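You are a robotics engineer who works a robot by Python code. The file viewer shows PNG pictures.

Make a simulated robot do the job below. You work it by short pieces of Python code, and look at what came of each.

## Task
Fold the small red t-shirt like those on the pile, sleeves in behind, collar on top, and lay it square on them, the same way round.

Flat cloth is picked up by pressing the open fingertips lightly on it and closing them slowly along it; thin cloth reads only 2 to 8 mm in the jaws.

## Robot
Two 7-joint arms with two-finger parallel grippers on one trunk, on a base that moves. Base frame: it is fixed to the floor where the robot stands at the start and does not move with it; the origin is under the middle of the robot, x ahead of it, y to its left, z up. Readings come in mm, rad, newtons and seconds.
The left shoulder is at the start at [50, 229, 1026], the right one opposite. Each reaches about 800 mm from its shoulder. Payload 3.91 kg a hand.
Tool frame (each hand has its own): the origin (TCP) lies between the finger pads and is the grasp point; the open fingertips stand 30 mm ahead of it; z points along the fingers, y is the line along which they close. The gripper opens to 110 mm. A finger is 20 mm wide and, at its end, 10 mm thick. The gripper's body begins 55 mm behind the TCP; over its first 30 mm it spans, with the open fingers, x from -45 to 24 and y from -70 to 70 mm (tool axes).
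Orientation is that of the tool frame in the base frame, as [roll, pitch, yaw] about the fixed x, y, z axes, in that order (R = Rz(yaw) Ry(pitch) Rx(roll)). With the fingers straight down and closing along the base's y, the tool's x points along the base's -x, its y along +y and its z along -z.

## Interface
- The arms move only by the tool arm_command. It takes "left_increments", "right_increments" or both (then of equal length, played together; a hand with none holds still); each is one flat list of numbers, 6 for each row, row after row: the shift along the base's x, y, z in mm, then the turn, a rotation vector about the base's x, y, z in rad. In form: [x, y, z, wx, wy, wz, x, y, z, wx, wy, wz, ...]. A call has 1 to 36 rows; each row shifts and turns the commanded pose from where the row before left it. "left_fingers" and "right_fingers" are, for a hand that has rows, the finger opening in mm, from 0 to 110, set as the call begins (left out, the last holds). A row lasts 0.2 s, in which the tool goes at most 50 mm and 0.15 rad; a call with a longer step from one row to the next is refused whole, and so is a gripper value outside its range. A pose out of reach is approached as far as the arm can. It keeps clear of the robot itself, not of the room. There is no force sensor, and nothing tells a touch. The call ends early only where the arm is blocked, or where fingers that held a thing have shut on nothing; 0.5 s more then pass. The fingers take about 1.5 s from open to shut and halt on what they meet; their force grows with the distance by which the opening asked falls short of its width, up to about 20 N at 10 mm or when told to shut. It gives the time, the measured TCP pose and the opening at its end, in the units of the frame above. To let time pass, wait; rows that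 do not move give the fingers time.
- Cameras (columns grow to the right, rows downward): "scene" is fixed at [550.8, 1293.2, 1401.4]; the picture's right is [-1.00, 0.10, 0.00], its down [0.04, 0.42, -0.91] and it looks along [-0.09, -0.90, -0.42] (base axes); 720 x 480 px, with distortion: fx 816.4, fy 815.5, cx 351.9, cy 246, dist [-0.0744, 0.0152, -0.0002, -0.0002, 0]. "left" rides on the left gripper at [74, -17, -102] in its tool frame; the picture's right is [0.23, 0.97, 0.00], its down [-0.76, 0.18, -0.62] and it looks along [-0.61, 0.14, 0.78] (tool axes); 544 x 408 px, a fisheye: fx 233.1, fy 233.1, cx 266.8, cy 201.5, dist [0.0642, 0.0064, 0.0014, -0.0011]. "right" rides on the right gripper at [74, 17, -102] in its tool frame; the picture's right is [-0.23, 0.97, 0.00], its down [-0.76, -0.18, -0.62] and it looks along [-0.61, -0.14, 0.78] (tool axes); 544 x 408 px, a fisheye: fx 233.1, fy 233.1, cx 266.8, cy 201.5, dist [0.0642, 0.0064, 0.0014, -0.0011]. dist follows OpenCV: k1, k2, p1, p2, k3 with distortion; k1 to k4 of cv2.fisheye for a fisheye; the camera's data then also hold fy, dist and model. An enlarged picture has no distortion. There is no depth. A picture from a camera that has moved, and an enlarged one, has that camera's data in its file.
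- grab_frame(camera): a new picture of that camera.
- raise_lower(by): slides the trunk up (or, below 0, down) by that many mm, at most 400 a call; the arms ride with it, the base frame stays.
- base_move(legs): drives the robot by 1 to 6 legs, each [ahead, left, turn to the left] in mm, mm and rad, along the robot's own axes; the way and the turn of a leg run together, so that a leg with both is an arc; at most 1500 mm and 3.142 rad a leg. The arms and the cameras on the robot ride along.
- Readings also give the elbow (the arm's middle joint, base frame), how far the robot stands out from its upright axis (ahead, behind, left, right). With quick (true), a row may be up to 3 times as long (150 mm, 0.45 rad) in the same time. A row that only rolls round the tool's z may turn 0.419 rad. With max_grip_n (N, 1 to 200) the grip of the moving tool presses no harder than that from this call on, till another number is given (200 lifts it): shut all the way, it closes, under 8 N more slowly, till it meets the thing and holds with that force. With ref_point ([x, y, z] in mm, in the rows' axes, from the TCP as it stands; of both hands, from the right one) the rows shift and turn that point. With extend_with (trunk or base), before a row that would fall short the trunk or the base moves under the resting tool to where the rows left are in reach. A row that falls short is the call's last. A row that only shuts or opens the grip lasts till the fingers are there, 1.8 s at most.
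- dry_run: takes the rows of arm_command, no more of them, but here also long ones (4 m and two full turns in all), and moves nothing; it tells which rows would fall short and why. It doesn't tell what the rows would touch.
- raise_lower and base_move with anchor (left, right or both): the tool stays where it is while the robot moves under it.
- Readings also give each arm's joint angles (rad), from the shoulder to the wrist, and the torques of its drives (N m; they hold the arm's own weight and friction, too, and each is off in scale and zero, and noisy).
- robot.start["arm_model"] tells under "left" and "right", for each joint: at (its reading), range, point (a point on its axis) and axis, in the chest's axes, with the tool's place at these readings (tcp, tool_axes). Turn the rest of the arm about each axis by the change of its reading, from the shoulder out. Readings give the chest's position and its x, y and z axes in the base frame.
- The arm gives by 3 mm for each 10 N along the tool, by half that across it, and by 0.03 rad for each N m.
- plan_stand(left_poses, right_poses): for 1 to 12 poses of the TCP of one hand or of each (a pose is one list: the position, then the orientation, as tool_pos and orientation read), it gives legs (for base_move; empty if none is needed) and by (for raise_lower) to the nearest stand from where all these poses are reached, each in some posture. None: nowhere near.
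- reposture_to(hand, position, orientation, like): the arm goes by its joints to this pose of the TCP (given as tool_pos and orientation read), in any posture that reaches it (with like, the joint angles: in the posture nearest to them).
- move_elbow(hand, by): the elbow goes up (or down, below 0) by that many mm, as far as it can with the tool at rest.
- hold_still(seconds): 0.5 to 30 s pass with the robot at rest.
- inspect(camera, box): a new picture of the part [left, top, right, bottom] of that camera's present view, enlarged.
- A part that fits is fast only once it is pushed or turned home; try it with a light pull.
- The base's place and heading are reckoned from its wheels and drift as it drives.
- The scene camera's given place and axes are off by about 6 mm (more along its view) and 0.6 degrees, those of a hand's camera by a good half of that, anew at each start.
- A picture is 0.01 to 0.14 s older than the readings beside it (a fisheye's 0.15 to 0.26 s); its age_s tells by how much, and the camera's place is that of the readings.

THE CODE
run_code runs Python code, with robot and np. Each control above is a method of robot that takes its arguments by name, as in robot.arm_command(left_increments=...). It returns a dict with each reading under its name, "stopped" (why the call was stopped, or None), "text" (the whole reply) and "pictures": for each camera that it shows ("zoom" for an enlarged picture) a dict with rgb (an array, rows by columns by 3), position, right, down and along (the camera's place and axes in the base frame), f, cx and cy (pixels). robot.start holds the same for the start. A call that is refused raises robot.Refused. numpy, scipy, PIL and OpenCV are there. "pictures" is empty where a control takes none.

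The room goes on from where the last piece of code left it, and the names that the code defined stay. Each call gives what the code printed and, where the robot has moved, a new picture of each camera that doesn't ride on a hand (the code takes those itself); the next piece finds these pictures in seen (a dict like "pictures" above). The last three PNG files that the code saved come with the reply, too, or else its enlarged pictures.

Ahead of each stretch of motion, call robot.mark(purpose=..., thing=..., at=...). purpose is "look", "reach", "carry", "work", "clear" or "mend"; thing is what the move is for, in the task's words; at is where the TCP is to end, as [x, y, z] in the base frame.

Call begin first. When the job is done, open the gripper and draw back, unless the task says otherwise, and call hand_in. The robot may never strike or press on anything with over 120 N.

Request:
begin()

```text
The code runs in /workdir/runs/start0.
t: 0.0
left_tool_pos: [281.8, 405.4, 1063.4]
left_orientation: [-3.135, 0.002, 3.138]
left_width: 109.9
left_joint angles: [0.415, 2.185, -0.028, 1.972, 2.272, -1.714, 0.311]
left_joint torques: [3.98, 6.01, 4.05, -2.76, -0.03, -0.06, -0.03]
left_elbow: [-3.9, 483.0, 1197.1]
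right_tool_pos: [284.8, 43.4, 1098.8]
right_orientation: [3.136, 0.004, 3.138]
right_width: 109.9
right_joint angles: [2.307, 0.143, -1.452, 1.646, -0.824, 1.698, -1.538]
right_joint torques: [7.38, 3.42, 4.06, -3.84, -0.06, 0.03, 0.01]
right_elbow: [278.0, -253.9, 1235.0]
trunk travel left (down, up): [-246.0, 257.0]
robot x, y, heading: [-2.5, -4.5, 0.001]
stands out: [350.0, 300.0, 550.0, 300.0]
chest position: [0.0, -0.1, 1025.8]
chest axes: [[1.0, 0.0, 0.0], [0.0, 1.0, 0.0], [0.0, 0.0, 1.0]]
at 0 s; pictures: scene
```

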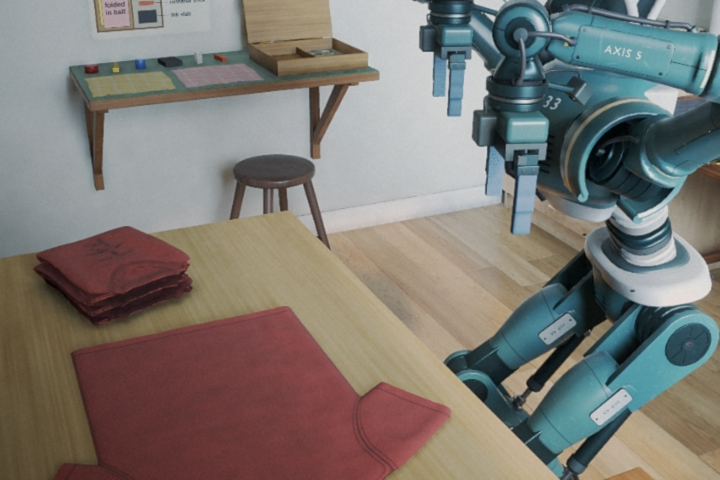

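```python
from PIL import Image
import json
print({k:v for k,v in robot.start.items() if k not in('pictures',)})
ims={}
for c in ['left','right']:
    r=robot.grab_frame(camera=c)
    p=r['pictures'][c]; ims[c]=p
    print({k:v for k,v in p.items() if k!='rgb'})
    Image.fromarray(p['rgb']).resize((1088,816),Image.LANCZOS).save(c+'0.png')
r=robot.inspect(camera='scene',box=[20,210,210,337])
p=r['pictures']['zoom'];print({k:v for k,v in p.items() if k!='rgb'},p['rgb'].shape)
Image.fromarray(p['rgb']).save('z0.png')
```

```text
{'stopped': None, 'text': 't: 0.0\nleft_tool_pos: [281.8, 405.4, 1063.4]\nleft_orientation: [-3.135, 0.002, 3.138]\nleft_width: 109.9\nleft_joint angles: [0.415, 2.185, -0.028, 1.972, 2.272, -1.714, 0.311]\nleft_joint torques: [3.98, 6.01, 4.05, -2.76, -0.03, -0.06, -0.03]\nleft_elbow: [-3.9, 483.0, 1197.1]\nright_tool_pos: [284.8, 43.4, 1098.8]\nright_orientation: [3.136, 0.004, 3.138]\nright_width: 109.9\nright_joint angles: [2.307, 0.143, -1.452, 1.646, -0.824, 1.698, -1.538]\nright_joint torques: [7.38, 3.42, 4.06, -3.84, -0.06, 0.03, 0.01]\nright_elbow: [278.0, -253.9, 1235.0]\ntrunk travel left (down, up): [-246.0, 257.0]\nrobot x, y, heading: [-2.5, -4.5, 0.001]\nstands out: [350.0, 300.0, 550.0, 300.0]\nchest position: [0.0, -0.1, 1025.8]\nchest axes: [[1.0, 0.0, 0.0], [0.0, 1.0, 0.0], [0.0, 0.0, 1.0]]', 't': 0.0, 'left_tool_pos': [281.8, 405.4, 1063.4], 'left_orientation': [-3.135, 0.002, 3.138], 'left_width': 109.9, 'left_joint angles': [0.415, 2.185, -0.028, 1.972, 2.272, -1.714, 0.311], 'left_joint torques': [3.98, 6.01, 4.05, -2.76, -0.03, -0.06, -0.03], 'left_elbow': [-3.9, 483.0, 1197.1], 'right_tool_pos': [284.8, 43.4, 1098.8], 'right_orientation': [3.136, 0.004, 3.138], 'right_width': 109.9, 'right_joint angles': [2.307, 0.143, -1.452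, 1.646, -0.824, 1.698, -1.538], 'right_joint torques': [7.38, 3.42, 4.06, -3.84, -0.06, 0.03, 0.01], 'right_elbow': [278.0, -253.9, 1235.0], 'trunk travel left (down, up)': [-246.0, 257.0], 'robot x, y, heading': [-2.5, -4.5, 0.001], 'stands out': [350.0, 300.0, 550.0, 300.0], 'chest position': [0.0, -0.1, 1025.8], 'chest axes': [[1.0, 0.0, 0.0], [0.0, 1.0, 0.0], [0.0, 0.0, 1.0]], 'arm_model': {'left': {'at': [0.41591, 2.1848, -0.02862, 1.97187, 2.27312, -1.71479, 0.31032], 'range': [[-1.15192, 2.96706], [-0.40143, 2.56563], [-2.56563, 2.56563], [0.03491, 2.51327], [-2.86234, 2.86234], [-2.00713, 2.00713], [-3.00197, 3.00197]], 'point': [[50.0, 164.6, 0.0], [50.0, 229.0, 0.0], [28.3, 305.0, 49.0], [-3.7, 482.7, 171.0], [89.6, 468.7, 197.8], [281.6, 406.7, 227.7], [281.7, 406.3, 172.7]], 'axis': [[0.0, -1.0, 0.0], [0.9147, 0.0, 0.4041], [0.2328, -0.8173, -0.527], [0.304, 0.576, -0.7589], [-0.9414, 0.3039, -0.1464], [-0.308, -0.9514, 0.0059], [-0.0011, 0.0065, 1.0]], 'slides': [False, False, False, False, False, False, False], 'tcp': [281.8, 405.5, 37.7], 'tool_axes': [[-1.0, 0.0029, -0.0011], [0.0029, 1.0, -0.0065], [0.0011, -0.0065, -1.0]]}, 'right': {'at': [2.3068, 0.14312, -1.45194, 1.64497, -0.82449, 1.69908, -1.53816], 'range': [[-1.15192, 2.96706], [-0.40143, 2.56563], [-2.56563, 2.56563], [0.03491, 2.51327], [-2.86234, 2.86234], [-2.00713, 2.00713], [-3.00197, 3.00197]], 'point': [[50.0, -164.6, 0.0], [50.0, -229.0, 0.0], [118.2, -242.3, 61.8], [277.9, -253.6, 209.6], [289.8, -159.8, 235.9], [283.9, 42.3, 263.1], [284.1, 42.6, 208.1]], 'axis': [[0.0, -1.0, 0.0], [0.6713, 0.0, -0.7412], [0.7336, -0.1426, 0.6644], [-0.6791, -0.1173, 0.7246], [-0.029, 0.9907, 0.1331], [-0.9996, -0.0287, -0.0044], [0.0042, 0.0054, -1.0]], 'slides': [False, False, False, False, False,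 False, False], 'tcp': [284.7, 43.3, 73.1], 'tool_axes': [[-1.0, 0.0039, -0.0042], [0.0039, 1.0, 0.0054], [0.0042, 0.0054, -1.0]]}}}
{'position': array([ 207.1,  387.9, 1165.1]), 'right': array([-0.2236,  0.9747, -0.0064]), 'down': array([0.7608, 0.1787, 0.6239]), 'along': array([ 0.6092,  0.1347, -0.7815]), 'f': 233.1, 'cx': 266.8, 'cy': 201.5, 'fy': 233.1, 'dist': array([ 0.0642,  0.0064,  0.0014, -0.0011]), 'model': 'fisheye', 'age_s': 0.256}
{'position': array([ 211.6,   61.1, 1199.3]), 'right': array([0.2318, 0.9727, 0.0071]), 'down': array([ 0.7574, -0.1851,  0.6262]), 'along': array([ 0.6105, -0.1398, -0.7795]), 'f': 233.1, 'cx': 266.8, 'cy': 201.5, 'fy': 233.1, 'dist': array([ 0.0642,  0.0064,  0.0014, -0.0011]), 'model': 'fisheye', 'age_s': 0.208}
{'position': array([ 550.8, 1293.2, 1401.4]), 'right': array([-0.9952,  0.098 ,  0.    ]), 'down': array([ 0.0413,  0.4188, -0.9071]), 'along': array([-0.0889, -0.9028, -0.4209]), 'f': 3029.4, 'cx': 1247.5, 'cy': 137.2, 'age_s': 0.079} (482, 720, 3)
at 0 s; pictures: left0.png, right0.png, z0.png
```

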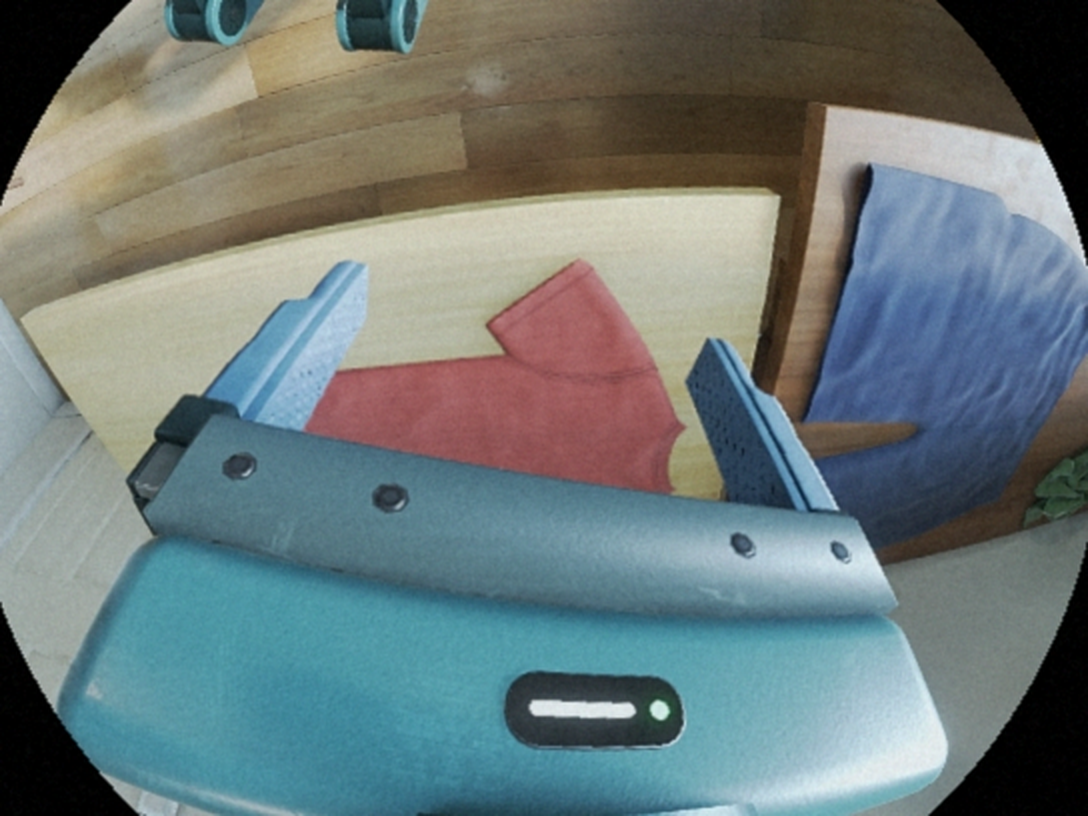

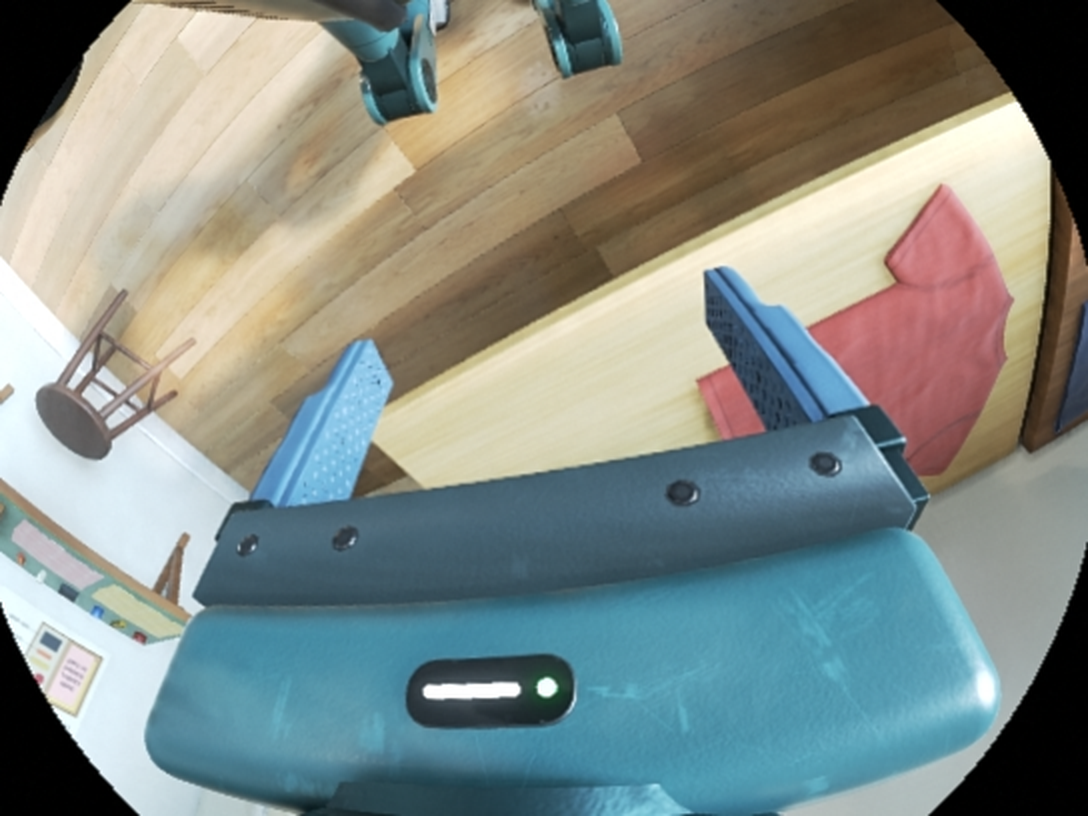

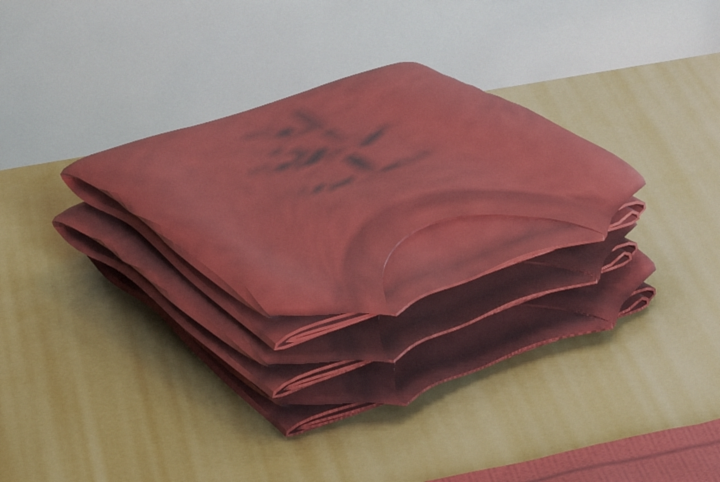

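```python
import cv2
r=robot.grab_frame(camera='scene'); ims['scene']=r['pictures']['scene']
print({k:v for k,v in ims['scene'].items() if k!='rgb'})
def ray(p,uv):
    uv=np.array(uv,float).reshape(-1,1,2)
    K=np.array([[p['f'],0,p['cx']],[0,p.get('fy',p['f']),p['cy']],[0,0,1]])
    if 'dist' in p:
        if p.get('model')=='fisheye': n=cv2.fisheye.undistortPoints(uv,K,np.array(p['dist'],float))
        else: n=cv2.undistortPoints(uv,K,np.array(p['dist'],float))
        n=n.reshape(-1,2)
    else:
        n=(uv.reshape(-1,2)-[p['cx'],p['cy']])/p['f']
    d=n[:,:1]*p['right']+n[:,1:]*p['down']+p['along']
    return d/np.linalg.norm(d,axis=1,keepdims=True)
def onz(p,uv,z):
    d=ray(p,uv);o=np.array(p['position']);t=(z-o[2])/d[:,2]
    return o+d*t[:,None]
def proj(p,X):
    X=np.array(X,float).reshape(-1,3)-p['position']
    c=np.stack([X@p['right'],X@p['down'],X@p['along']],1)
    fy=p.get('fy',p['f'])
    if p.get('model')=='fisheye':
        rr=np.hypot(c[:,0],c[:,1])+1e-9;th=np.arctan2(rr,c[:,2]);k=p['dist']
        td=th*(1+k[0]*th**2+k[1]*th**4+k[2]*th**6+k[3]*th**8)
        x=c[:,0]/rr*td;y=c[:,1]/rr*td
    else:
        x=c[:,0]/c[:,2];y=c[:,1]/c[:,2]
        if 'dist' in p:
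            k=p['dist'];r2=x*x+y*y;g=1+k[0]*r2+k[1]*r2**2+k[4]*r2**3
            x,y=x*g+2*k[2]*x*y+k[3]*(r2+2*x*x),y*g+k[2]*(r2+2*y*y)+2*k[3]*x*y
    return np.stack([x*p['f']+p['cx'],y*fy+p['cy']],1)
def tri(obs):
    A=np.zeros((3,3));b=np.zeros(3);L=[]
    for p,uv in obs:
        d=ray(p,uv)[0];M=np.eye(3)-np.outer(d,d);A+=M;b+=M@p['position'];L.append((M,p['position']))
    X=np.linalg.solve(A,b)
    return X.round(1),[round(float(np.linalg.norm(M@(X-o))),1) for M,o in L]
S,Lc,Rc=ims['scene'],ims['left'],ims['right']
h=lambda u,v:((u+.5)/2-.5,(v+.5)/2-.5)
print('sleeve tip',tri([(S,(451,409)),(Lc,h(582,259)),(Rc,h(944,184))]))
print('sleeve low',tri([(S,(382,382)),(Lc,h(486,325)),(Rc,h(885,261))]))
print('armpit',tri([(S,(361,397)),(Lc,h(508,355)),(Rc,h(897,284))]))
print('hem',tri([(S,(290,306)),(Rc,h(697,380))]))
print('table corner',tri([(S,(290,210)),(Rc,h(376,410)),(Lc,h(20,318))]))
r=robot.inspect(camera='scene',box=[30,280,470,480]);Image.fromarray(r['pictures']['zoom']['rgb']).save('z1.png')
r=robot.inspect(camera='left',box=[150,100,400,260]);Image.fromarray(r['pictures']['zoom']['rgb']).save('z2.png')
r=robot.inspect(camera='right',box=[330,70,540,260]);Image.fromarray(r['pictures']['zoom']['rgb']).save('z3.png')
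```

```text
{'position': array([ 550.8, 1293.2, 1401.4]), 'right': array([-0.9952,  0.098 ,  0.    ]), 'down': array([ 0.0413,  0.4188, -0.9071]), 'along': array([-0.0889, -0.9028, -0.4209]), 'f': 816.4, 'cx': 351.9, 'cy': 246.0, 'fy': 815.5, 'dist': array([-0.0744,  0.0152, -0.0002, -0.0002,  0.    ]), 'model': 'radial', 'age_s': 0.079}
sleeve tip (array([345.5, 462.4, 783.8]), [3.4, 6.3, 8.0])
sleeve low (array([425.8, 393.4, 785.2]), [5.5, 5.2, 7.7])
armpit (array([457.3, 419.5, 781.4]), [5.8, 5.2, 8.9])
hem (array([541.3, 175.3, 784.7]), [4.6, 4.6])
table corner (array([ 515.3, -212.8,  783.7]), [10.8, 14.2, 13.2])
at 0 s; pictures: z1.png, z2.png, z3.png
```

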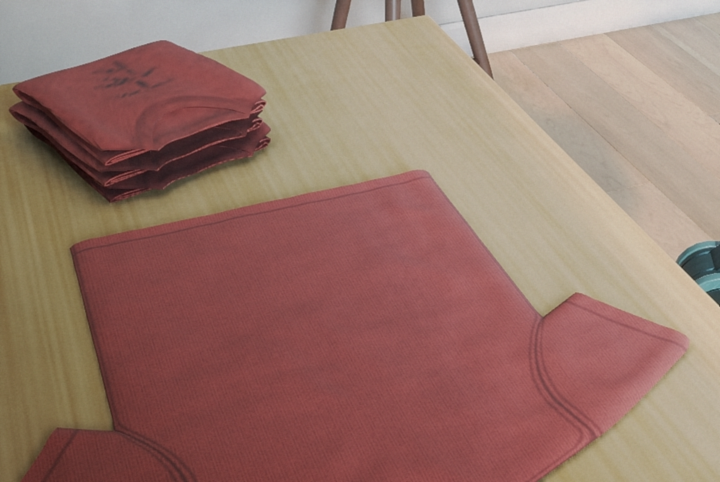

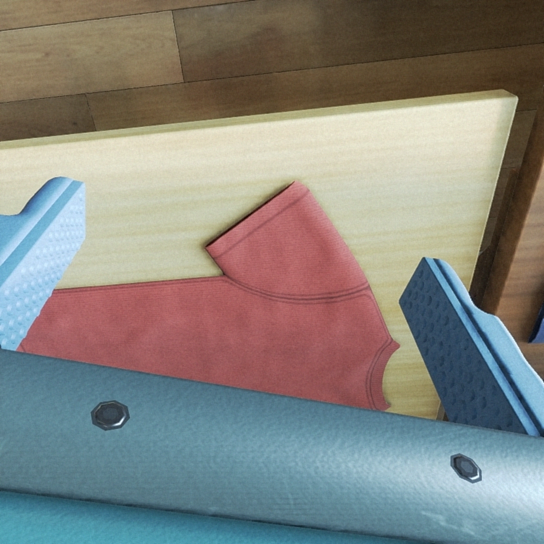

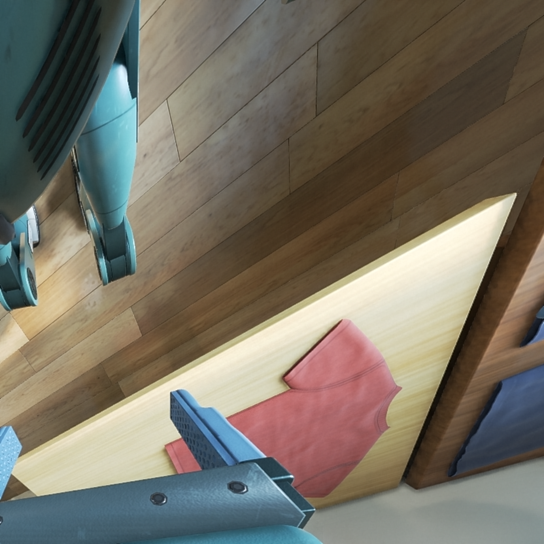

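```python
def ortho(p,z,x0=200,x1=1100,y0=-300,y1=800,s=1.0,grid=True):
    # up = +x, left = +y
    xs=np.arange(x1,x0,-1/s);ys=np.arange(y1,y0,-1/s)
    X,Y=np.meshgrid(xs,ys,indexing='ij')
    P=np.stack([X.ravel(),Y.ravel(),np.full(X.size,z)],1)
    uv=proj(p,P).reshape(X.shape+(2,)).astype(np.float32)
    behind=((P-p['position'])@p['along']).reshape(X.shape)<=0
    uv[behind]=-10
    im=cv2.remap(p['rgb'],uv[...,0],uv[...,1],cv2.INTER_CUBIC)
    if grid:
        im=im.copy();ov=im.copy()
        st=100 if s<1.5 else 50
        for x in range(int(np.ceil(x0/st)*st),int(x1),st):
            v=int((x1-x)*s);cv2.line(ov,(0,v),(im.shape[1],v),(255,255,255),1);cv2.putText(im,str(x),(2,v-2),0,0.45,(0,255,255),1);cv2.putText(ov,str(x),(2,v-2),0,0.45,(0,255,255),1)
        for y in range(int(np.ceil(y0/st)*st),int(y1),st):
            u=int((y1-y)*s);cv2.line(ov,(u,0),(u,im.shape[0]),(255,255,255),1);cv2.putText(im,str(y),(u+2,12),0,0.45,(0,255,255),1);cv2.putText(ov,str(y),(u+2,12),0,0.45,(0,255,255),1)
        im=cv2.addWeighted(im,0.7,ov,0.3,0)
    return im
def save(a,n): Image.fromarray(a).save(n)
for c in ims: save(ortho(ims[c],782),'o_'+c+'.png')
```

```text
at 0 s; pictures: o_left.png, o_right.png, o_scene.png
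```

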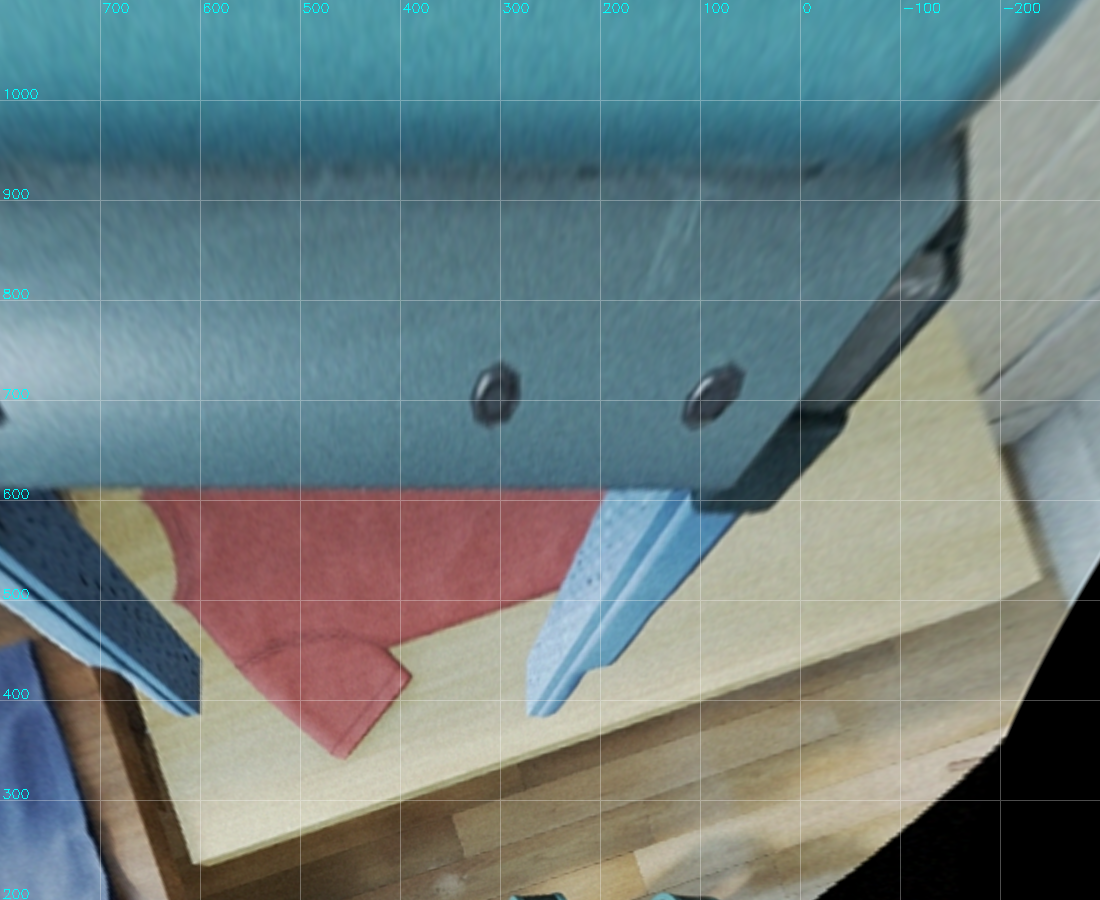

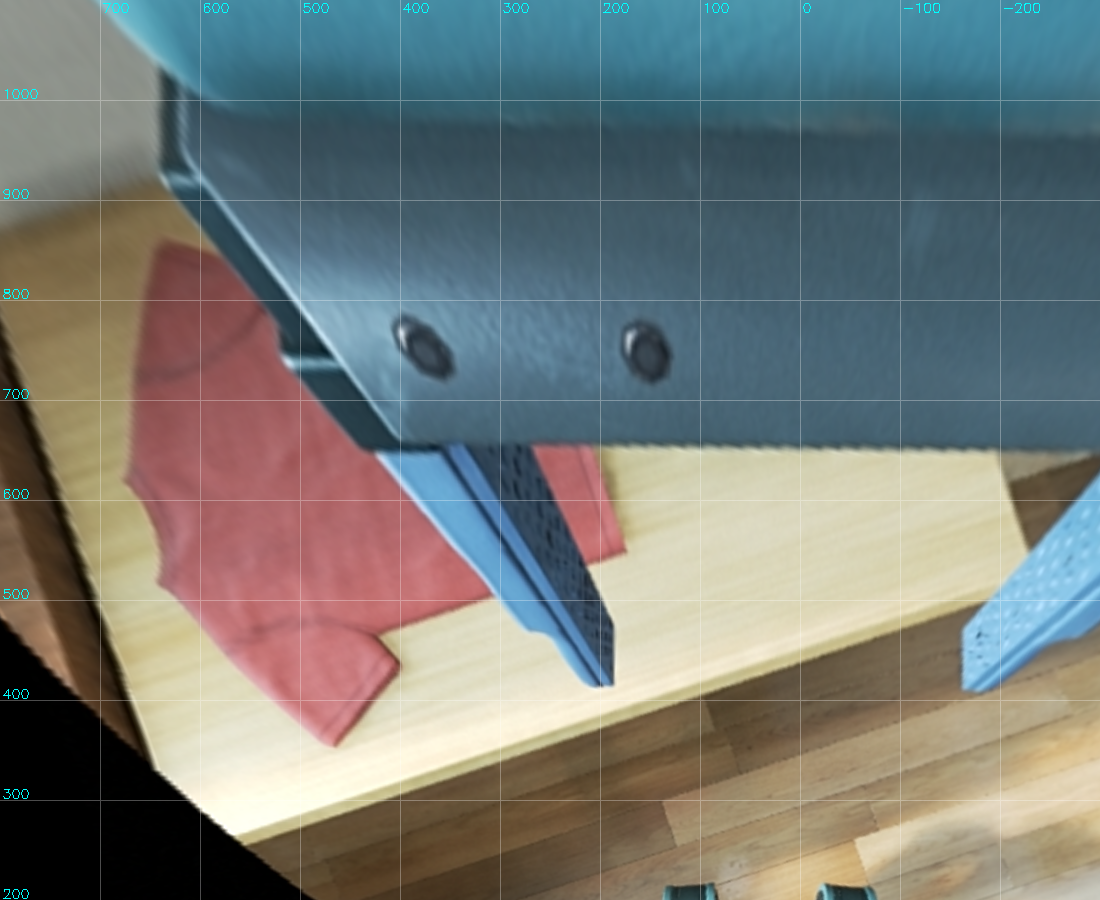

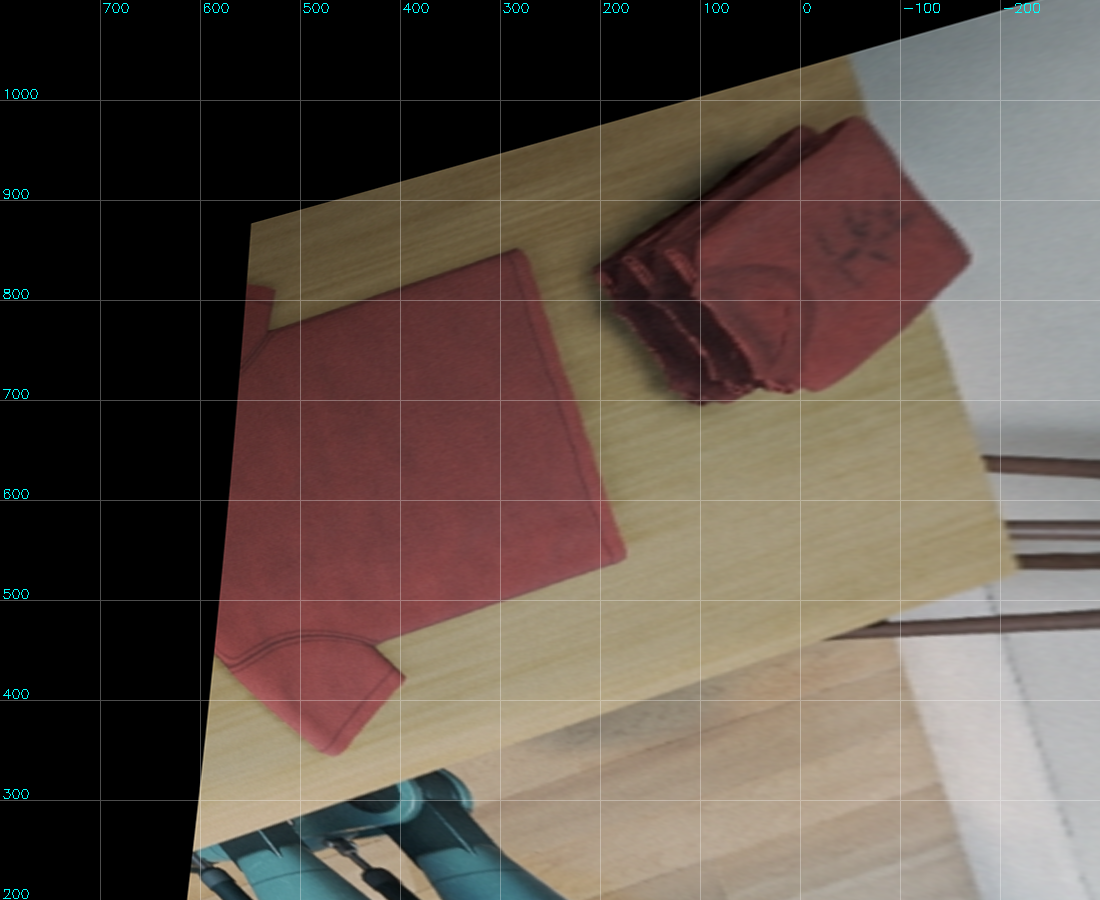

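```python
Z={}
for n,b in [('a',[25,235,145,335]),('b',[100,230,205,320]),('c',[350,360,470,450])]:
    r=robot.inspect(camera='scene',box=b);p=r['pictures']['zoom'];Z[n]=p
    a=(255*(p['rgb']/255.)**0.7).astype(np.uint8)
    Image.fromarray(a).resize((int(a.shape[1]*1.5),int(a.shape[0]*1.5)),Image.LANCZOS).save('z'+n+'.png');print(a.shape)
```

```text
(482, 720, 3)
(482, 720, 3)
(482, 720, 3)
at 0 s; pictures: za.png, zb.png, zc.png
```

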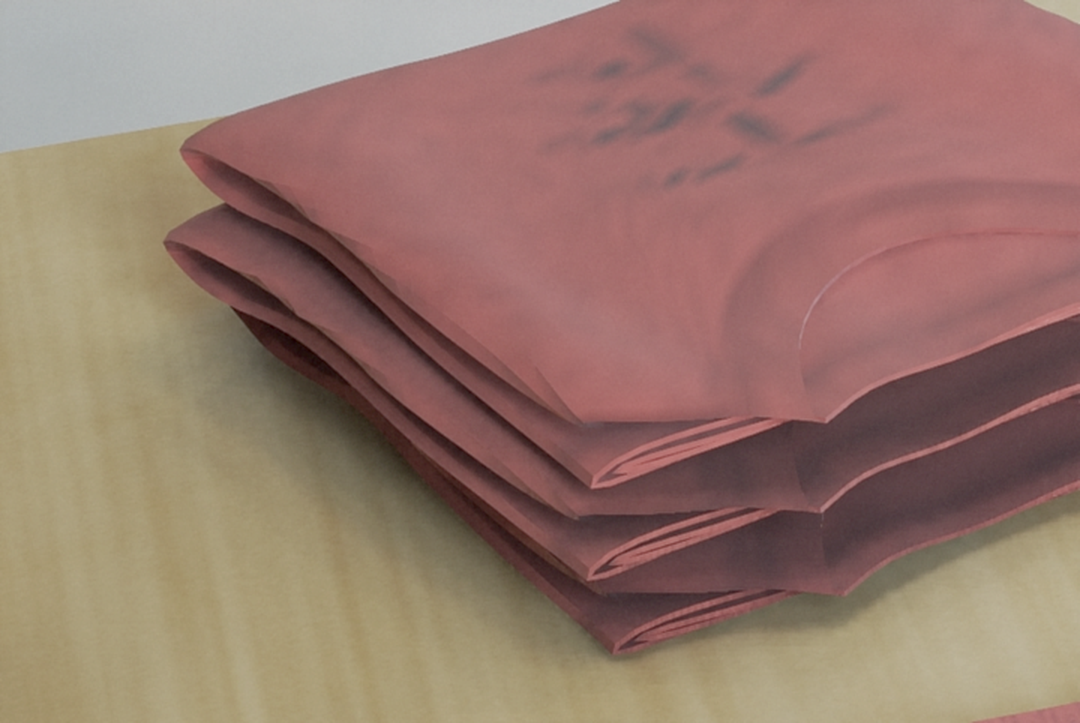

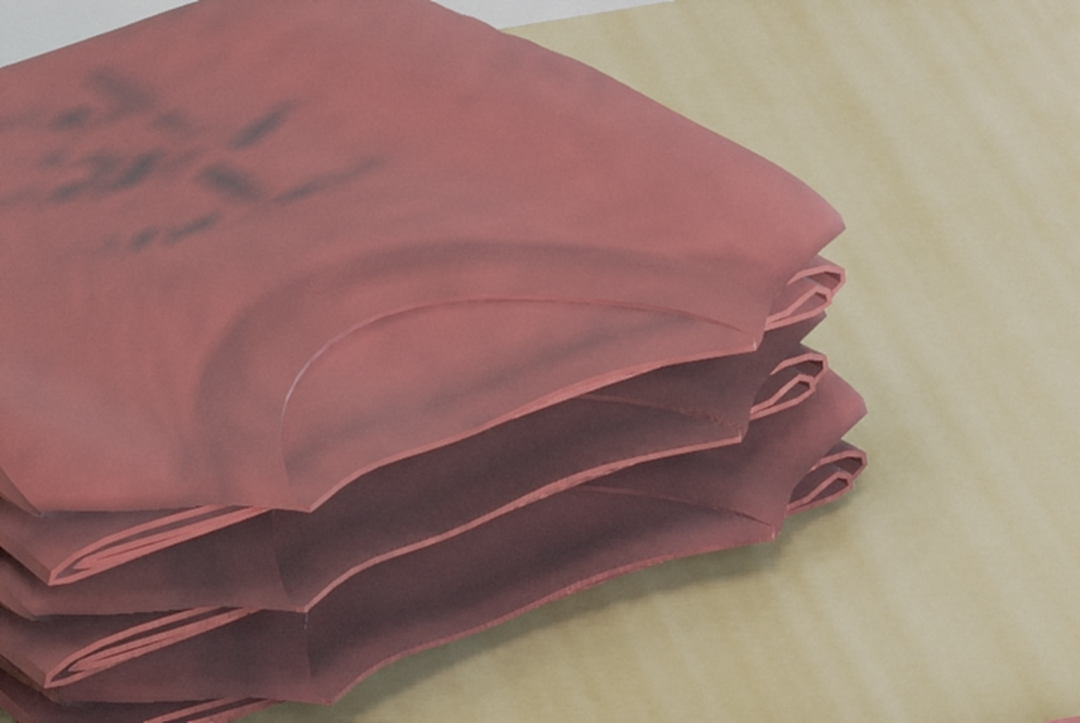

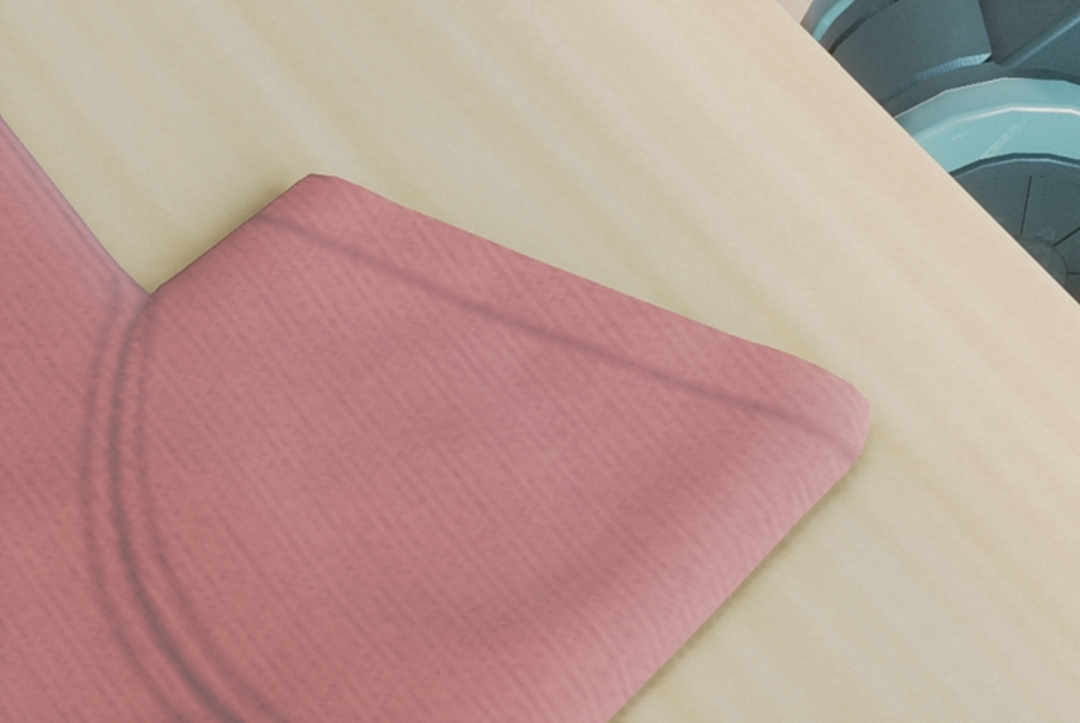

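```python
ZT=782
def zz(n,u,v,z): return onz(Z[n],((u+.5)/1.5-.5,(v+.5)/1.5-.5),z)[0].round(1)
bl=zz('a',615,655,ZT+2);br=zz('b',860,490,ZT+2);print('bottom hem',bl,br,np.linalg.norm(bl-br),np.degrees(np.arctan2(*(bl-br)[[1,0]])))
for z in (815,820,825):
    print(z,'top hem',zz('a',592,487,z),zz('b',840,300,z))
r=robot.inspect(camera='scene',box=[20,210,210,337]);P0=r['pictures']['zoom']
for z in (825,830,835,840):
    c=onz(P0,[(267,317),(645,183),(412,62),(61,174),(395,316),(605,240)],z)
    print(z,c[:,:2].round(0).tolist(),[round(np.linalg.norm(c[i]-c[(i+1)%4])) for i in range(4)],np.degrees([np.arctan2(*(c[0]-c[3])[[1,0]]),np.arctan2(*(c[1]-c[2])[[1,0]]),np.arctan2(*(c[0]-c[1])[[1,0]]),np.arctan2(*(c[3]-c[2])[[1,0]])]).round(1))
# table edge
e=onz(S,[(290,210),(557,478)],ZT);print(e,np.degrees(np.arctan2(*(e[1]-e[0])[[1,0]])))
sh=onz(S,[(290,306),(71,352),(361,397),(97,465),(451,409),(382,382),(64,464)],ZT+2);print(sh.round(0))
print(np.degrees(np.arctan2(*(sh[1]-sh[0])[[1,0]])),np.degrees(np.arctan2(*(sh[2]-sh[0])[[1,0]])),np.degrees(np.arctan2(*(sh[3]-sh[1])[[1,0]])))
r=robot.inspect(camera='scene',box=[400,200,720,480]);save(r['pictures']['zoom']['rgb'],'z1.png')
r=robot.inspect(camera='right',box=[120,160,260,280]);save(r['pictures']['zoom']['rgb'],'z2.png')
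r=robot.inspect(camera='left',box=[330,40,460,220]);save(r['pictures']['zoom']['rgb'],'z3.png')
```

```text
bottom hem [829.9 213.9 784. ] [693.4 115.9 784. ] 168.03645437820924 35.67640822186198
815 top hem [833.6 197.7 815. ] [696.8  91.8 815. ]
820 top hem [831.1 207.  820. ] [695.5 102.1 820. ]
825 top hem [828.7 216.4 825. ] [694.3 112.3 825. ]
825 [[837.0, 189.0], [696.0, 78.0], [818.0, -67.0], [953.0, 44.0], [786.0, 193.0], [708.0, 133.0]] [179, 190, 175, 186] [128.7 129.9  38.1  39.4]
830 [[834.0, 198.0], [695.0, 89.0], [815.0, -55.0], [950.0, 55.0], [784.0, 202.0], [707.0, 143.0]] [177, 188, 173, 184] [128.7 129.9  38.1  39.4]
835 [[832.0, 208.0], [694.0, 99.0], [813.0, -44.0], [946.0, 66.0], [782.0, 212.0], [706.0, 153.0]] [176, 186, 172, 182] [128.7 129.9  38.1  39.4]
840 [[829.0, 217.0], [692.0, 110.0], [811.0, -32.0], [943.0, 76.0], [780.0, 222.0], [704.0, 163.0]] [174, 185, 170, 181] [128.7 129.9  38.1  39.4]
[[ 526.03081493 -217.30553348  782.        ]
 [ 251.18165101  605.09314702  782.        ]] 108.47984880839853
[[538. 180. 784.]
 [851. 285. 784.]
 [454. 430. 784.]
 [770. 535. 784.]
 [344. 467. 784.]
 [423. 399. 784.]
 [808. 530. 784.]]
18.548129456397277 108.50134145423259 107.91078889923709
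at 0 s; pictures: z1.png, z2.png, z3.png
```

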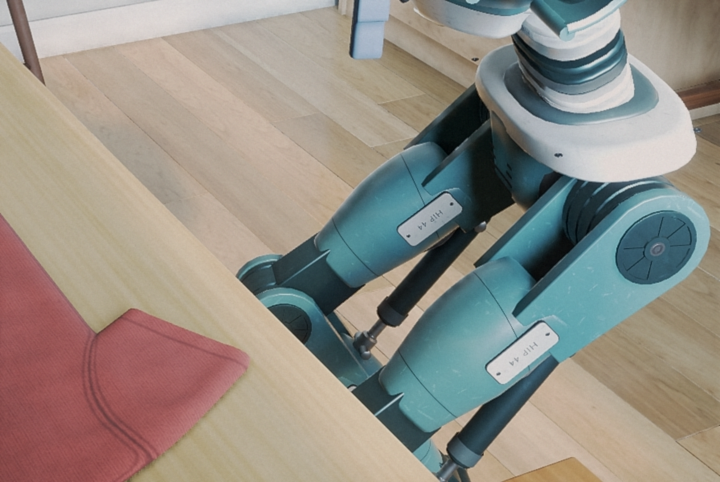

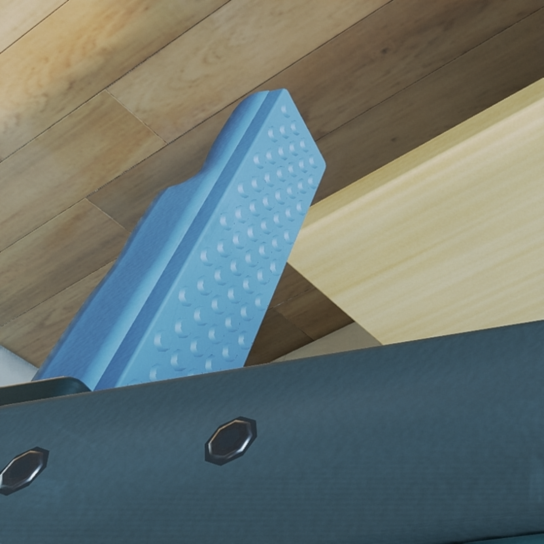

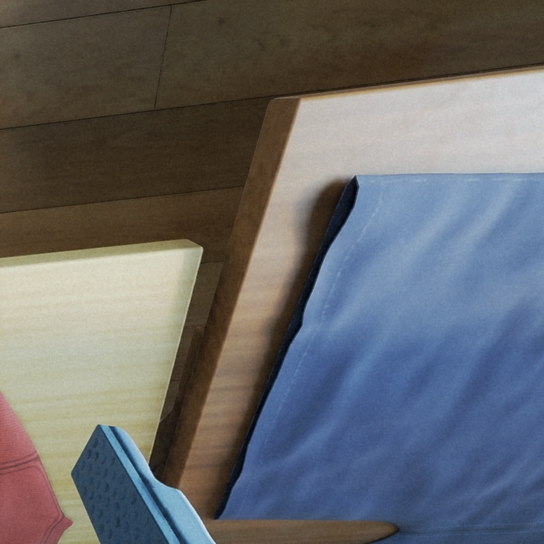

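```python
from scipy.spatial.transform import Rotation as Rot
TH=np.radians(18.5)
U=np.array([np.cos(TH),np.sin(TH),0]);V=np.array([-np.sin(TH),np.cos(TH),0]);W=np.array([0,0,1.])
M=np.stack([U,V,W],1)
T2B=lambda p:np.array(p,float)@M.T
B2T=lambda p:np.array(p,float)@M
print('shirt',B2T(sh).round(0));print('edge',B2T(e).round(0))
X=tri([(S,(637,468)),(Lc,h(826,105))]);print('neighbour corner',X,B2T(X[0]))
for nm,uv in [('chest',(503,170)),('chest low',(560,205)),('pelvis',(585,240)),('knee',(443,362))]:
    d=ray(S,uv)[0]
    print(nm,[(S['position']+d*(y-S['position'][1])/d[1]).round(0).tolist() for y in (0,-100)])
def Rdown(yaw=0,tilt=0):
    # yaw about z in table frame; tilt>0: fingers point away from robot (+u)
    R0=np.array([[-1,0,0],[0,1,0],[0,0,-1.]])
    return M@Rot.from_rotvec([0,-np.radians(tilt),0]).as_matrix()@Rot.from_rotvec([0,0,np.radians(yaw)]).as_matrix()@R0
def pose(p,R): return list(map(float,T2B(p)))+list(map(float,Rot.from_matrix(R).as_euler('xyz')))
print(B2T(Rdown(0,30)[:,2]))
r=robot.plan_stand(left_poses=[pose([490,320,812],Rdown()),pose([800,320,825],Rdown())],right_poses=[pose([578,10,812],Rdown()),pose([705,10,820],Rdown(0,-30))]);print(r['text'])
r=robot.plan_stand(left_poses=[pose([960,320,808],Rdown(0,30)),pose([670,320,825],Rdown(0,40))],right_poses=[pose([885,10,812],Rdown()),pose([760,10,820],Rdown(0,40))]);print(r['text'])
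r=robot.inspect(camera='right',box=[170,0,400,120]);save(r['pictures']['zoom']['rgb'],'z1.png')
r=robot.inspect(camera='right',box=[200,40,520,200]);a=r['pictures']['zoom']['rgb'];save((255*(a/255.)**0.6).astype(np.uint8),'z2.png')
```

```text
shirt [[567.   0. 784.]
 [897.   0. 784.]
 [567. 264. 784.]
 [900. 263. 784.]
 [474. 334. 784.]
 [527. 244. 784.]
 [935. 246. 784.]]
edge [[ 430. -373.  782.]
 [ 430.  494.  782.]]
neighbour corner (array([155.1, 608.3, 790.3]), [3.7, 3.7]) [340.10142141 527.65132725 790.3       ]
chest [[162.0, 0.0, 931.0], [132.0, -100.0, 894.0]]
chest low [[53.0, 0.0, 862.0], [15.0, -100.0, 820.0]]
pelvis [[-2.0, 0.0, 791.0], [-45.0, -100.0, 744.0]]
knee [[249.0, 0.0, 546.0], [225.0, -100.0, 480.0]]
[ 5.00000000e-01 -1.88350986e-17 -8.66025404e-01]
legs: [[225.0, 150.0, 0.0], [0.0, 0.0, 0.524]]
by: 0.0
legs: None
by: None
at 0 s; pictures: scene, z1.png, z2.png
```

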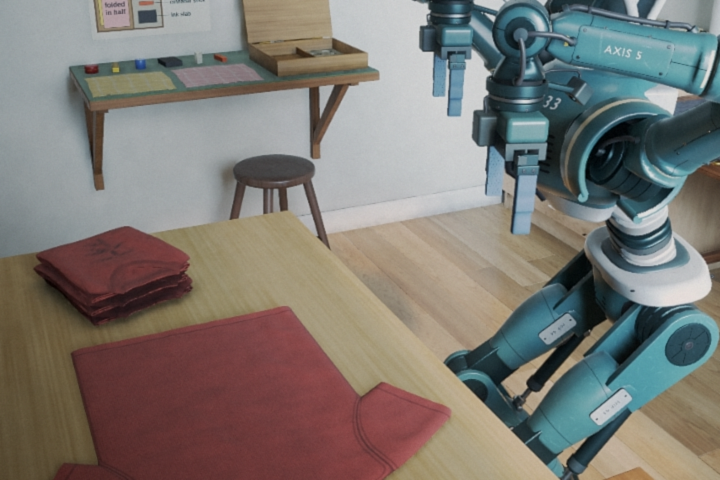

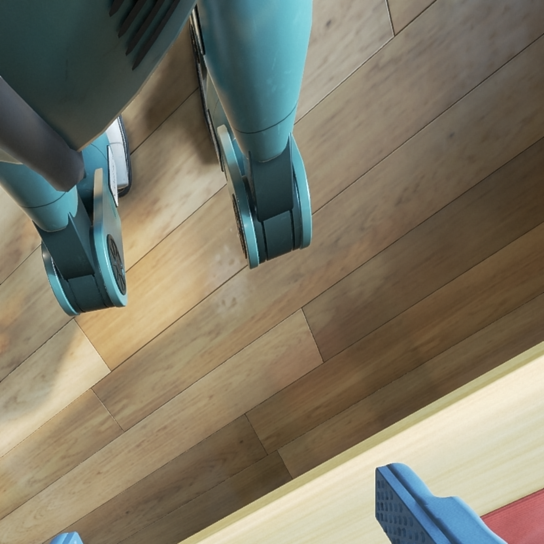

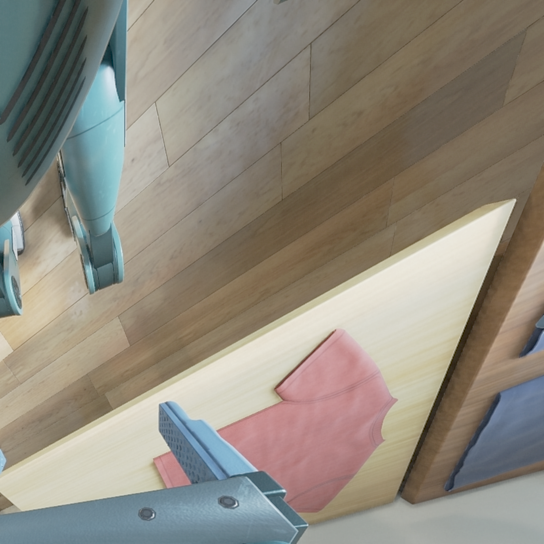

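```python
from scipy.optimize import least_squares
AM=robot.start['arm_model']
def fk(side,q):
    m=AM[side];R=np.eye(3);t=np.zeros(3);pts=[]
    for i in range(7):
        a=np.array(m['axis'][i]);a=a/np.linalg.norm(a);p=np.array(m['point'][i])
        pts.append(R@p+t)
        Ri=Rot.from_rotvec(a*(q[i]-m['at'][i])).as_matrix()
        t=t+R@(p-Ri@p);R=R@Ri
    return R@np.array(m['tcp'])+t,R@np.array(m['tool_axes']).T,np.array(pts)
def ik(side,p,R,q0):
    rg=np.array(AM[side]['range']);q0=np.clip(q0,rg[:,0]+.021,rg[:,1]-.021)
    def f(q):
        a,b,_=fk(side,q);return np.r_[a-p,200*Rot.from_matrix(b@R.T).as_rotvec(),1.0*(q-q0)]
    s=least_squares(f,q0,bounds=(rg[:,0]+.02,rg[:,1]-.02));return s.x,np.linalg.norm(s.fun[:6])
for s in ('left','right'):
    q=np.array(AM[s]['at']);q[3]=0.035;P=fk(s,q)[2];print(s,np.linalg.norm(P[5]-P[1]),np.linalg.norm(P[3]-P[1]),np.linalg.norm(P[5]-P[3]))
def chk(side,stand,L):
    q=np.array(AM[side]['at'])
    for p,yaw,tilt in L:
        q,e=ik(side,np.array(p,float)-stand,M.T@Rdown(yaw,tilt),q);print(side,p,yaw,tilt,q.round(2),round(e,1),(fk(side,q)[2][3]+stand).round(0))
st=np.array([190,150,1026.])
chk('left',st,[([490,320,812],0,0),([645,320,960],0,0),([800,320,825],0,0)])
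chk('right',st,[([578,25,812],0,0),([645,25,880],0,-15),([705,25,820],0,-30)])
st=np.array([285,150,1026.])
chk('left',st,[([965,320,808],0,25),([820,320,960],0,30),([665,320,820],0,40)])
chk('right',st,[([887,25,812],0,0),([820,25,880],0,20),([760,25,815],0,40)])
```

```text
left 610.5645625241275 310.6257877253593 300.64427484986305
right 610.6595307338989 310.60542493652616 300.7574770475374
left [490, 320, 812] 0 0 [-0.8   2.55  0.63  2.4   1.75 -0.85  1.44] 0.0 [ 441.  543. 1197.]
left [645, 320, 960] 0 0 [-0.84  2.55  0.97  1.72  2.14 -1.38  0.89] 0.0 [ 445.  539. 1196.]
left [800, 320, 825] 0 0 [-1.13  2.55  0.88  1.48  1.98 -0.97  0.68] 75.3 [ 485.  540. 1127.]
right [578, 25, 812] 0 0 [ 1.84  0.64 -1.96  2.04 -1.48  1.28 -1.81] 0.0 [ 492. -250. 1087.]
right [645, 25, 880] 0 -15 [ 1.83  0.51 -1.82  1.53 -1.13  1.61 -2.17] 0.0 [ 512. -213. 1092.]
right [705, 25, 820] 0 -30 [ 1.61  0.23 -1.84  0.86 -1.07  1.83 -2.51] 0.0 [ 546. -130. 1032.]
left [965, 320, 808] 0 25 [-1.13  2.55  0.79  1.52  1.6  -0.59  0.92] 87.1 [ 580.  541. 1126.]
left [820, 320, 960] 0 30 [-0.81  2.55  0.89  1.82  1.65 -1.    1.13] 0.0 [ 535.  540. 1201.]
left [665, 320, 820] 0 40 [-1.08  2.44  0.77  2.49  0.7  -1.21  2.02] 6.9 [ 558.  569. 1130.]
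right [887, 25, 812] 0 0 [ 1.68  0.25 -1.91  0.94 -1.3   1.38 -2.5 ] 0.0 [ 639. -137. 1052.]
right [820, 25, 880] 0 20 [ 1.89  0.56 -1.89  1.69 -1.64  1.24 -1.99] 0.0 [ 597. -226. 1106.]
right [760, 25, 815] 0 40 [ 1.7   0.67 -1.95  2.14 -2.38  1.27 -1.45] 0.0 [ 588. -257. 1052.]
at 0 s; pictures: none, as the robot has not moved
```

```python
rng=np.random.default_rng(0)
def sols(side,p,R,n=60):
    rg=np.array(AM[side]['range']);out=[]
    for i in range(n):
        q,e=ik(side,p,R,rng.uniform(rg[:,0],rg[:,1]))
        if e<1: out.append(q)
    return out
st=np.array([190,150,1026.])
q0=np.array(AM['left']['at'])
for yaw in (0,):
    ss=sols('left',np.array([490,320,900])-st,M.T@Rdown(yaw,0),80)
    ss.sort(key=lambda q:(q[5]>0,q[0]))
    for q in ss[::2]:
        path=np.array([fk('left',q0+(q-q0)*t)[0] for t in np.linspace(0,1,21)])+st
        print(q.round(2),(fk('left',q)[2][3]+st).round(0),path.min(0).round(0),path.max(0).round(0))
```

```text
[-1.    2.25  1.22  2.38  1.9  -1.4   1.39] [ 419.  609. 1134.] [472. 320. 900.] [ 521.  556. 1064.]
[-0.47  2.55  0.64  2.38  2.18 -0.96  1.15] [ 373.  543. 1254.] [472. 320. 900.] [ 525.  556. 1064.]
[ 1.25  0.81 -0.96  2.38  1.69 -1.99  1.53] [458. 592. 966.] [468. 320. 899.] [ 496.  559. 1064.]
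[ 1.25  0.81 -0.96  2.38  1.69 -1.99  1.53] [458. 592. 966.] [468. 320. 899.] [ 496.  559. 1064.]
[ 1.25  0.81 -0.96  2.38  1.69 -1.99  1.53] [458. 592. 966.] [468. 320. 899.] [ 496.  559. 1064.]
[ 1.25  0.81 -0.96  2.38  1.69 -1.99  1.53] [458. 592. 966.] [468. 320. 899.] [ 496.  559. 1064.]
[ 1.69  0.92 -1.43  2.38  1.79 -1.68  1.47] [ 441.  614. 1053.] [468. 320. 900.] [ 503.  561. 1064.]
[ 1.9   0.93 -1.66  2.38  1.84 -1.55  1.44] [ 432.  615. 1091.] [469. 320. 900.] [ 507.  562. 1064.]
[-0.81  2.31  1.02  2.38 -1.18  1.27 -1.8 ] [ 407.  597. 1171.] [472. 211. 900.] [ 700.  572. 1155.]
[-0.47  2.55  0.64  2.38 -0.96  0.96 -1.99] [ 373.  543. 1254.] [472. 239. 900.] [ 694.  583. 1161.]
[ 1.25  0.81 -0.96  2.38 -1.45  1.99 -1.61] [458. 592. 966.] [443. 254. 900.] [ 680.  597. 1175.]
[ 1.49  0.89 -1.21  2.38 -1.39  1.81 -1.64] [ 449.  608. 1015.] [451. 248. 900.] [ 678.  605. 1169.]
[ 2.23  0.87 -2.    2.38 -1.22  1.35 -1.77] [ 414.  605. 1149.] [466. 212. 900.] [ 685.  624. 1150.]
[ 2.71  0.55 -2.55  2.38 -0.92  0.91 -2.03] [ 368.  532. 1264.] [472. 157. 900.] [ 707.  613. 1125.]
at 0 s; pictures: none, as the robot has not moved
```

```python
last=robot.start
def upd(r):
    global last
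    last=r
    if r.get('stopped'): print('STOPPED',r['stopped'])
    return r
def cur(side): return np.array(last[side+'_tool_pos']),Rot.from_euler('xyz',last[side+'_orientation']).as_matrix()
def show():
    for s in ('left','right'):
        p,R=cur(s);print(s,B2T(p).round(1),'z',B2T(R[:,2]).round(3),'y',B2T(R[:,1]).round(3),'w',last[s+'_width'],'q',np.round(last[s+'_joint angles'],2),'tau',last[s+'_joint torques'])
    b=last['robot x, y, heading'];print('t',last['t'],'base',B2T([b[0],b[1],0]).round(0)[:2],round(b[2]-TH,3),'chest z',last['chest position'][2])
def leg_to(u,v,dh=0):
    b=last['robot x, y, heading'];t=T2B([u,v,0])[:2]-b[:2];th=TH+dh-b[2];a=-(b[2]+th/2)
    d=np.array([[np.cos(a),-np.sin(a)],[np.sin(a),np.cos(a)]])@t/np.sinc(th/2/np.pi)
    return [float(d[0]),float(d[1]),float(th)]
def orthoT(p,z,u0=400,u1=1100,v0=-400,v1=550,s=1.0,gamma=1.0):
    q=dict(p)
    for k in ('position','right','down','along'): q[k]=B2T(p[k])
    a=ortho(q,z,u0,u1,v0,v1,s)
    return a if gamma==1 else (255*(a/255.)**gamma).astype(np.uint8)
H=[dict(ims)]
def grab():
    d={c:robot.grab_frame(camera=c)['pictures'][c] for c in ('left','right','scene')};H.append(d);return d
def both(d,n='hands.png',k=1.5):
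    a=np.hstack([d['left']['rgb'],d['right']['rgb']]);Image.fromarray(a).resize((int(a.shape[1]*k),int(a.shape[0]*k)),Image.LANCZOS).save(n)
robot.mark(purpose='reach',thing='small red t-shirt',at=[float(x) for x in T2B([477,198,1099])])
lg=leg_to(190,150);print(lg)
upd(robot.base_move(legs=[lg]));show();print(last['text'])
d=grab();both(d)
save(orthoT(d['left'],ZT),'ol.png');save(orthoT(d['right'],ZT),'or.png')
```

```text
[167.42189404284477, 183.3373045807779, 0.32188591161895097]
left [ 474.4  559.4 1063.7] z [ 0.002 -0.008 -1.   ] y [ 0.006  1.    -0.008] w 109.9 q [ 0.42  2.18 -0.03  1.97  2.27 -1.72  0.31] tau [3.46, 6.25, 4.22, -2.59, -0.07, -0.02, 0.0]
right [ 475.7  197.3 1098.8] z [ 0.004  0.005 -1.   ] y [0.006 1.    0.005] w 109.9 q [ 2.31  0.14 -1.45  1.64 -0.82  1.7  -1.54] tau [7.57, 3.76, 4.09, -3.39, -0.09, -0.08, 0.04]
t 2.3 base [192. 155.] 0.002 chest z 1025.6
t: 2.3
left_tool_pos: [272.4, 681.0, 1063.7]
left_orientation: [-3.134, 0.002, -2.825]
left_width: 109.9
left_joint angles: [0.415, 2.185, -0.028, 1.972, 2.274, -1.716, 0.311]
left_joint torques: [3.46, 6.25, 4.22, -2.59, -0.07, -0.02, 0.0]
left_elbow: [-22.8, 665.0, 1196.9]
right_tool_pos: [388.5, 338.0, 1098.8]
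right_orientation: [3.137, 0.004, -2.825]
right_width: 109.9
right_joint angles: [2.307, 0.143, -1.452, 1.644, -0.824, 1.7, -1.538]
right_joint torques: [7.57, 3.76, 4.09, -3.39, -0.09, -0.08, 0.04]
right_elbow: [474.9, 53.9, 1235.0]
trunk travel left (down, up): [-246.0, 257.0]
robot x, y, heading: [132.9, 207.8, 0.325]
stands out: [350.0, 300.0, 550.0, 300.0]
chest position: [131.9, 207.6, 1025.6]
chest axes: [[0.9495, 0.3139, 0.0003], [-0.3139, 0.9495, 0.0004], [-0.0001, -0.0005, 1.0]]
at 2 s; pictures: scene, hands.png, ol.png, or.png
```

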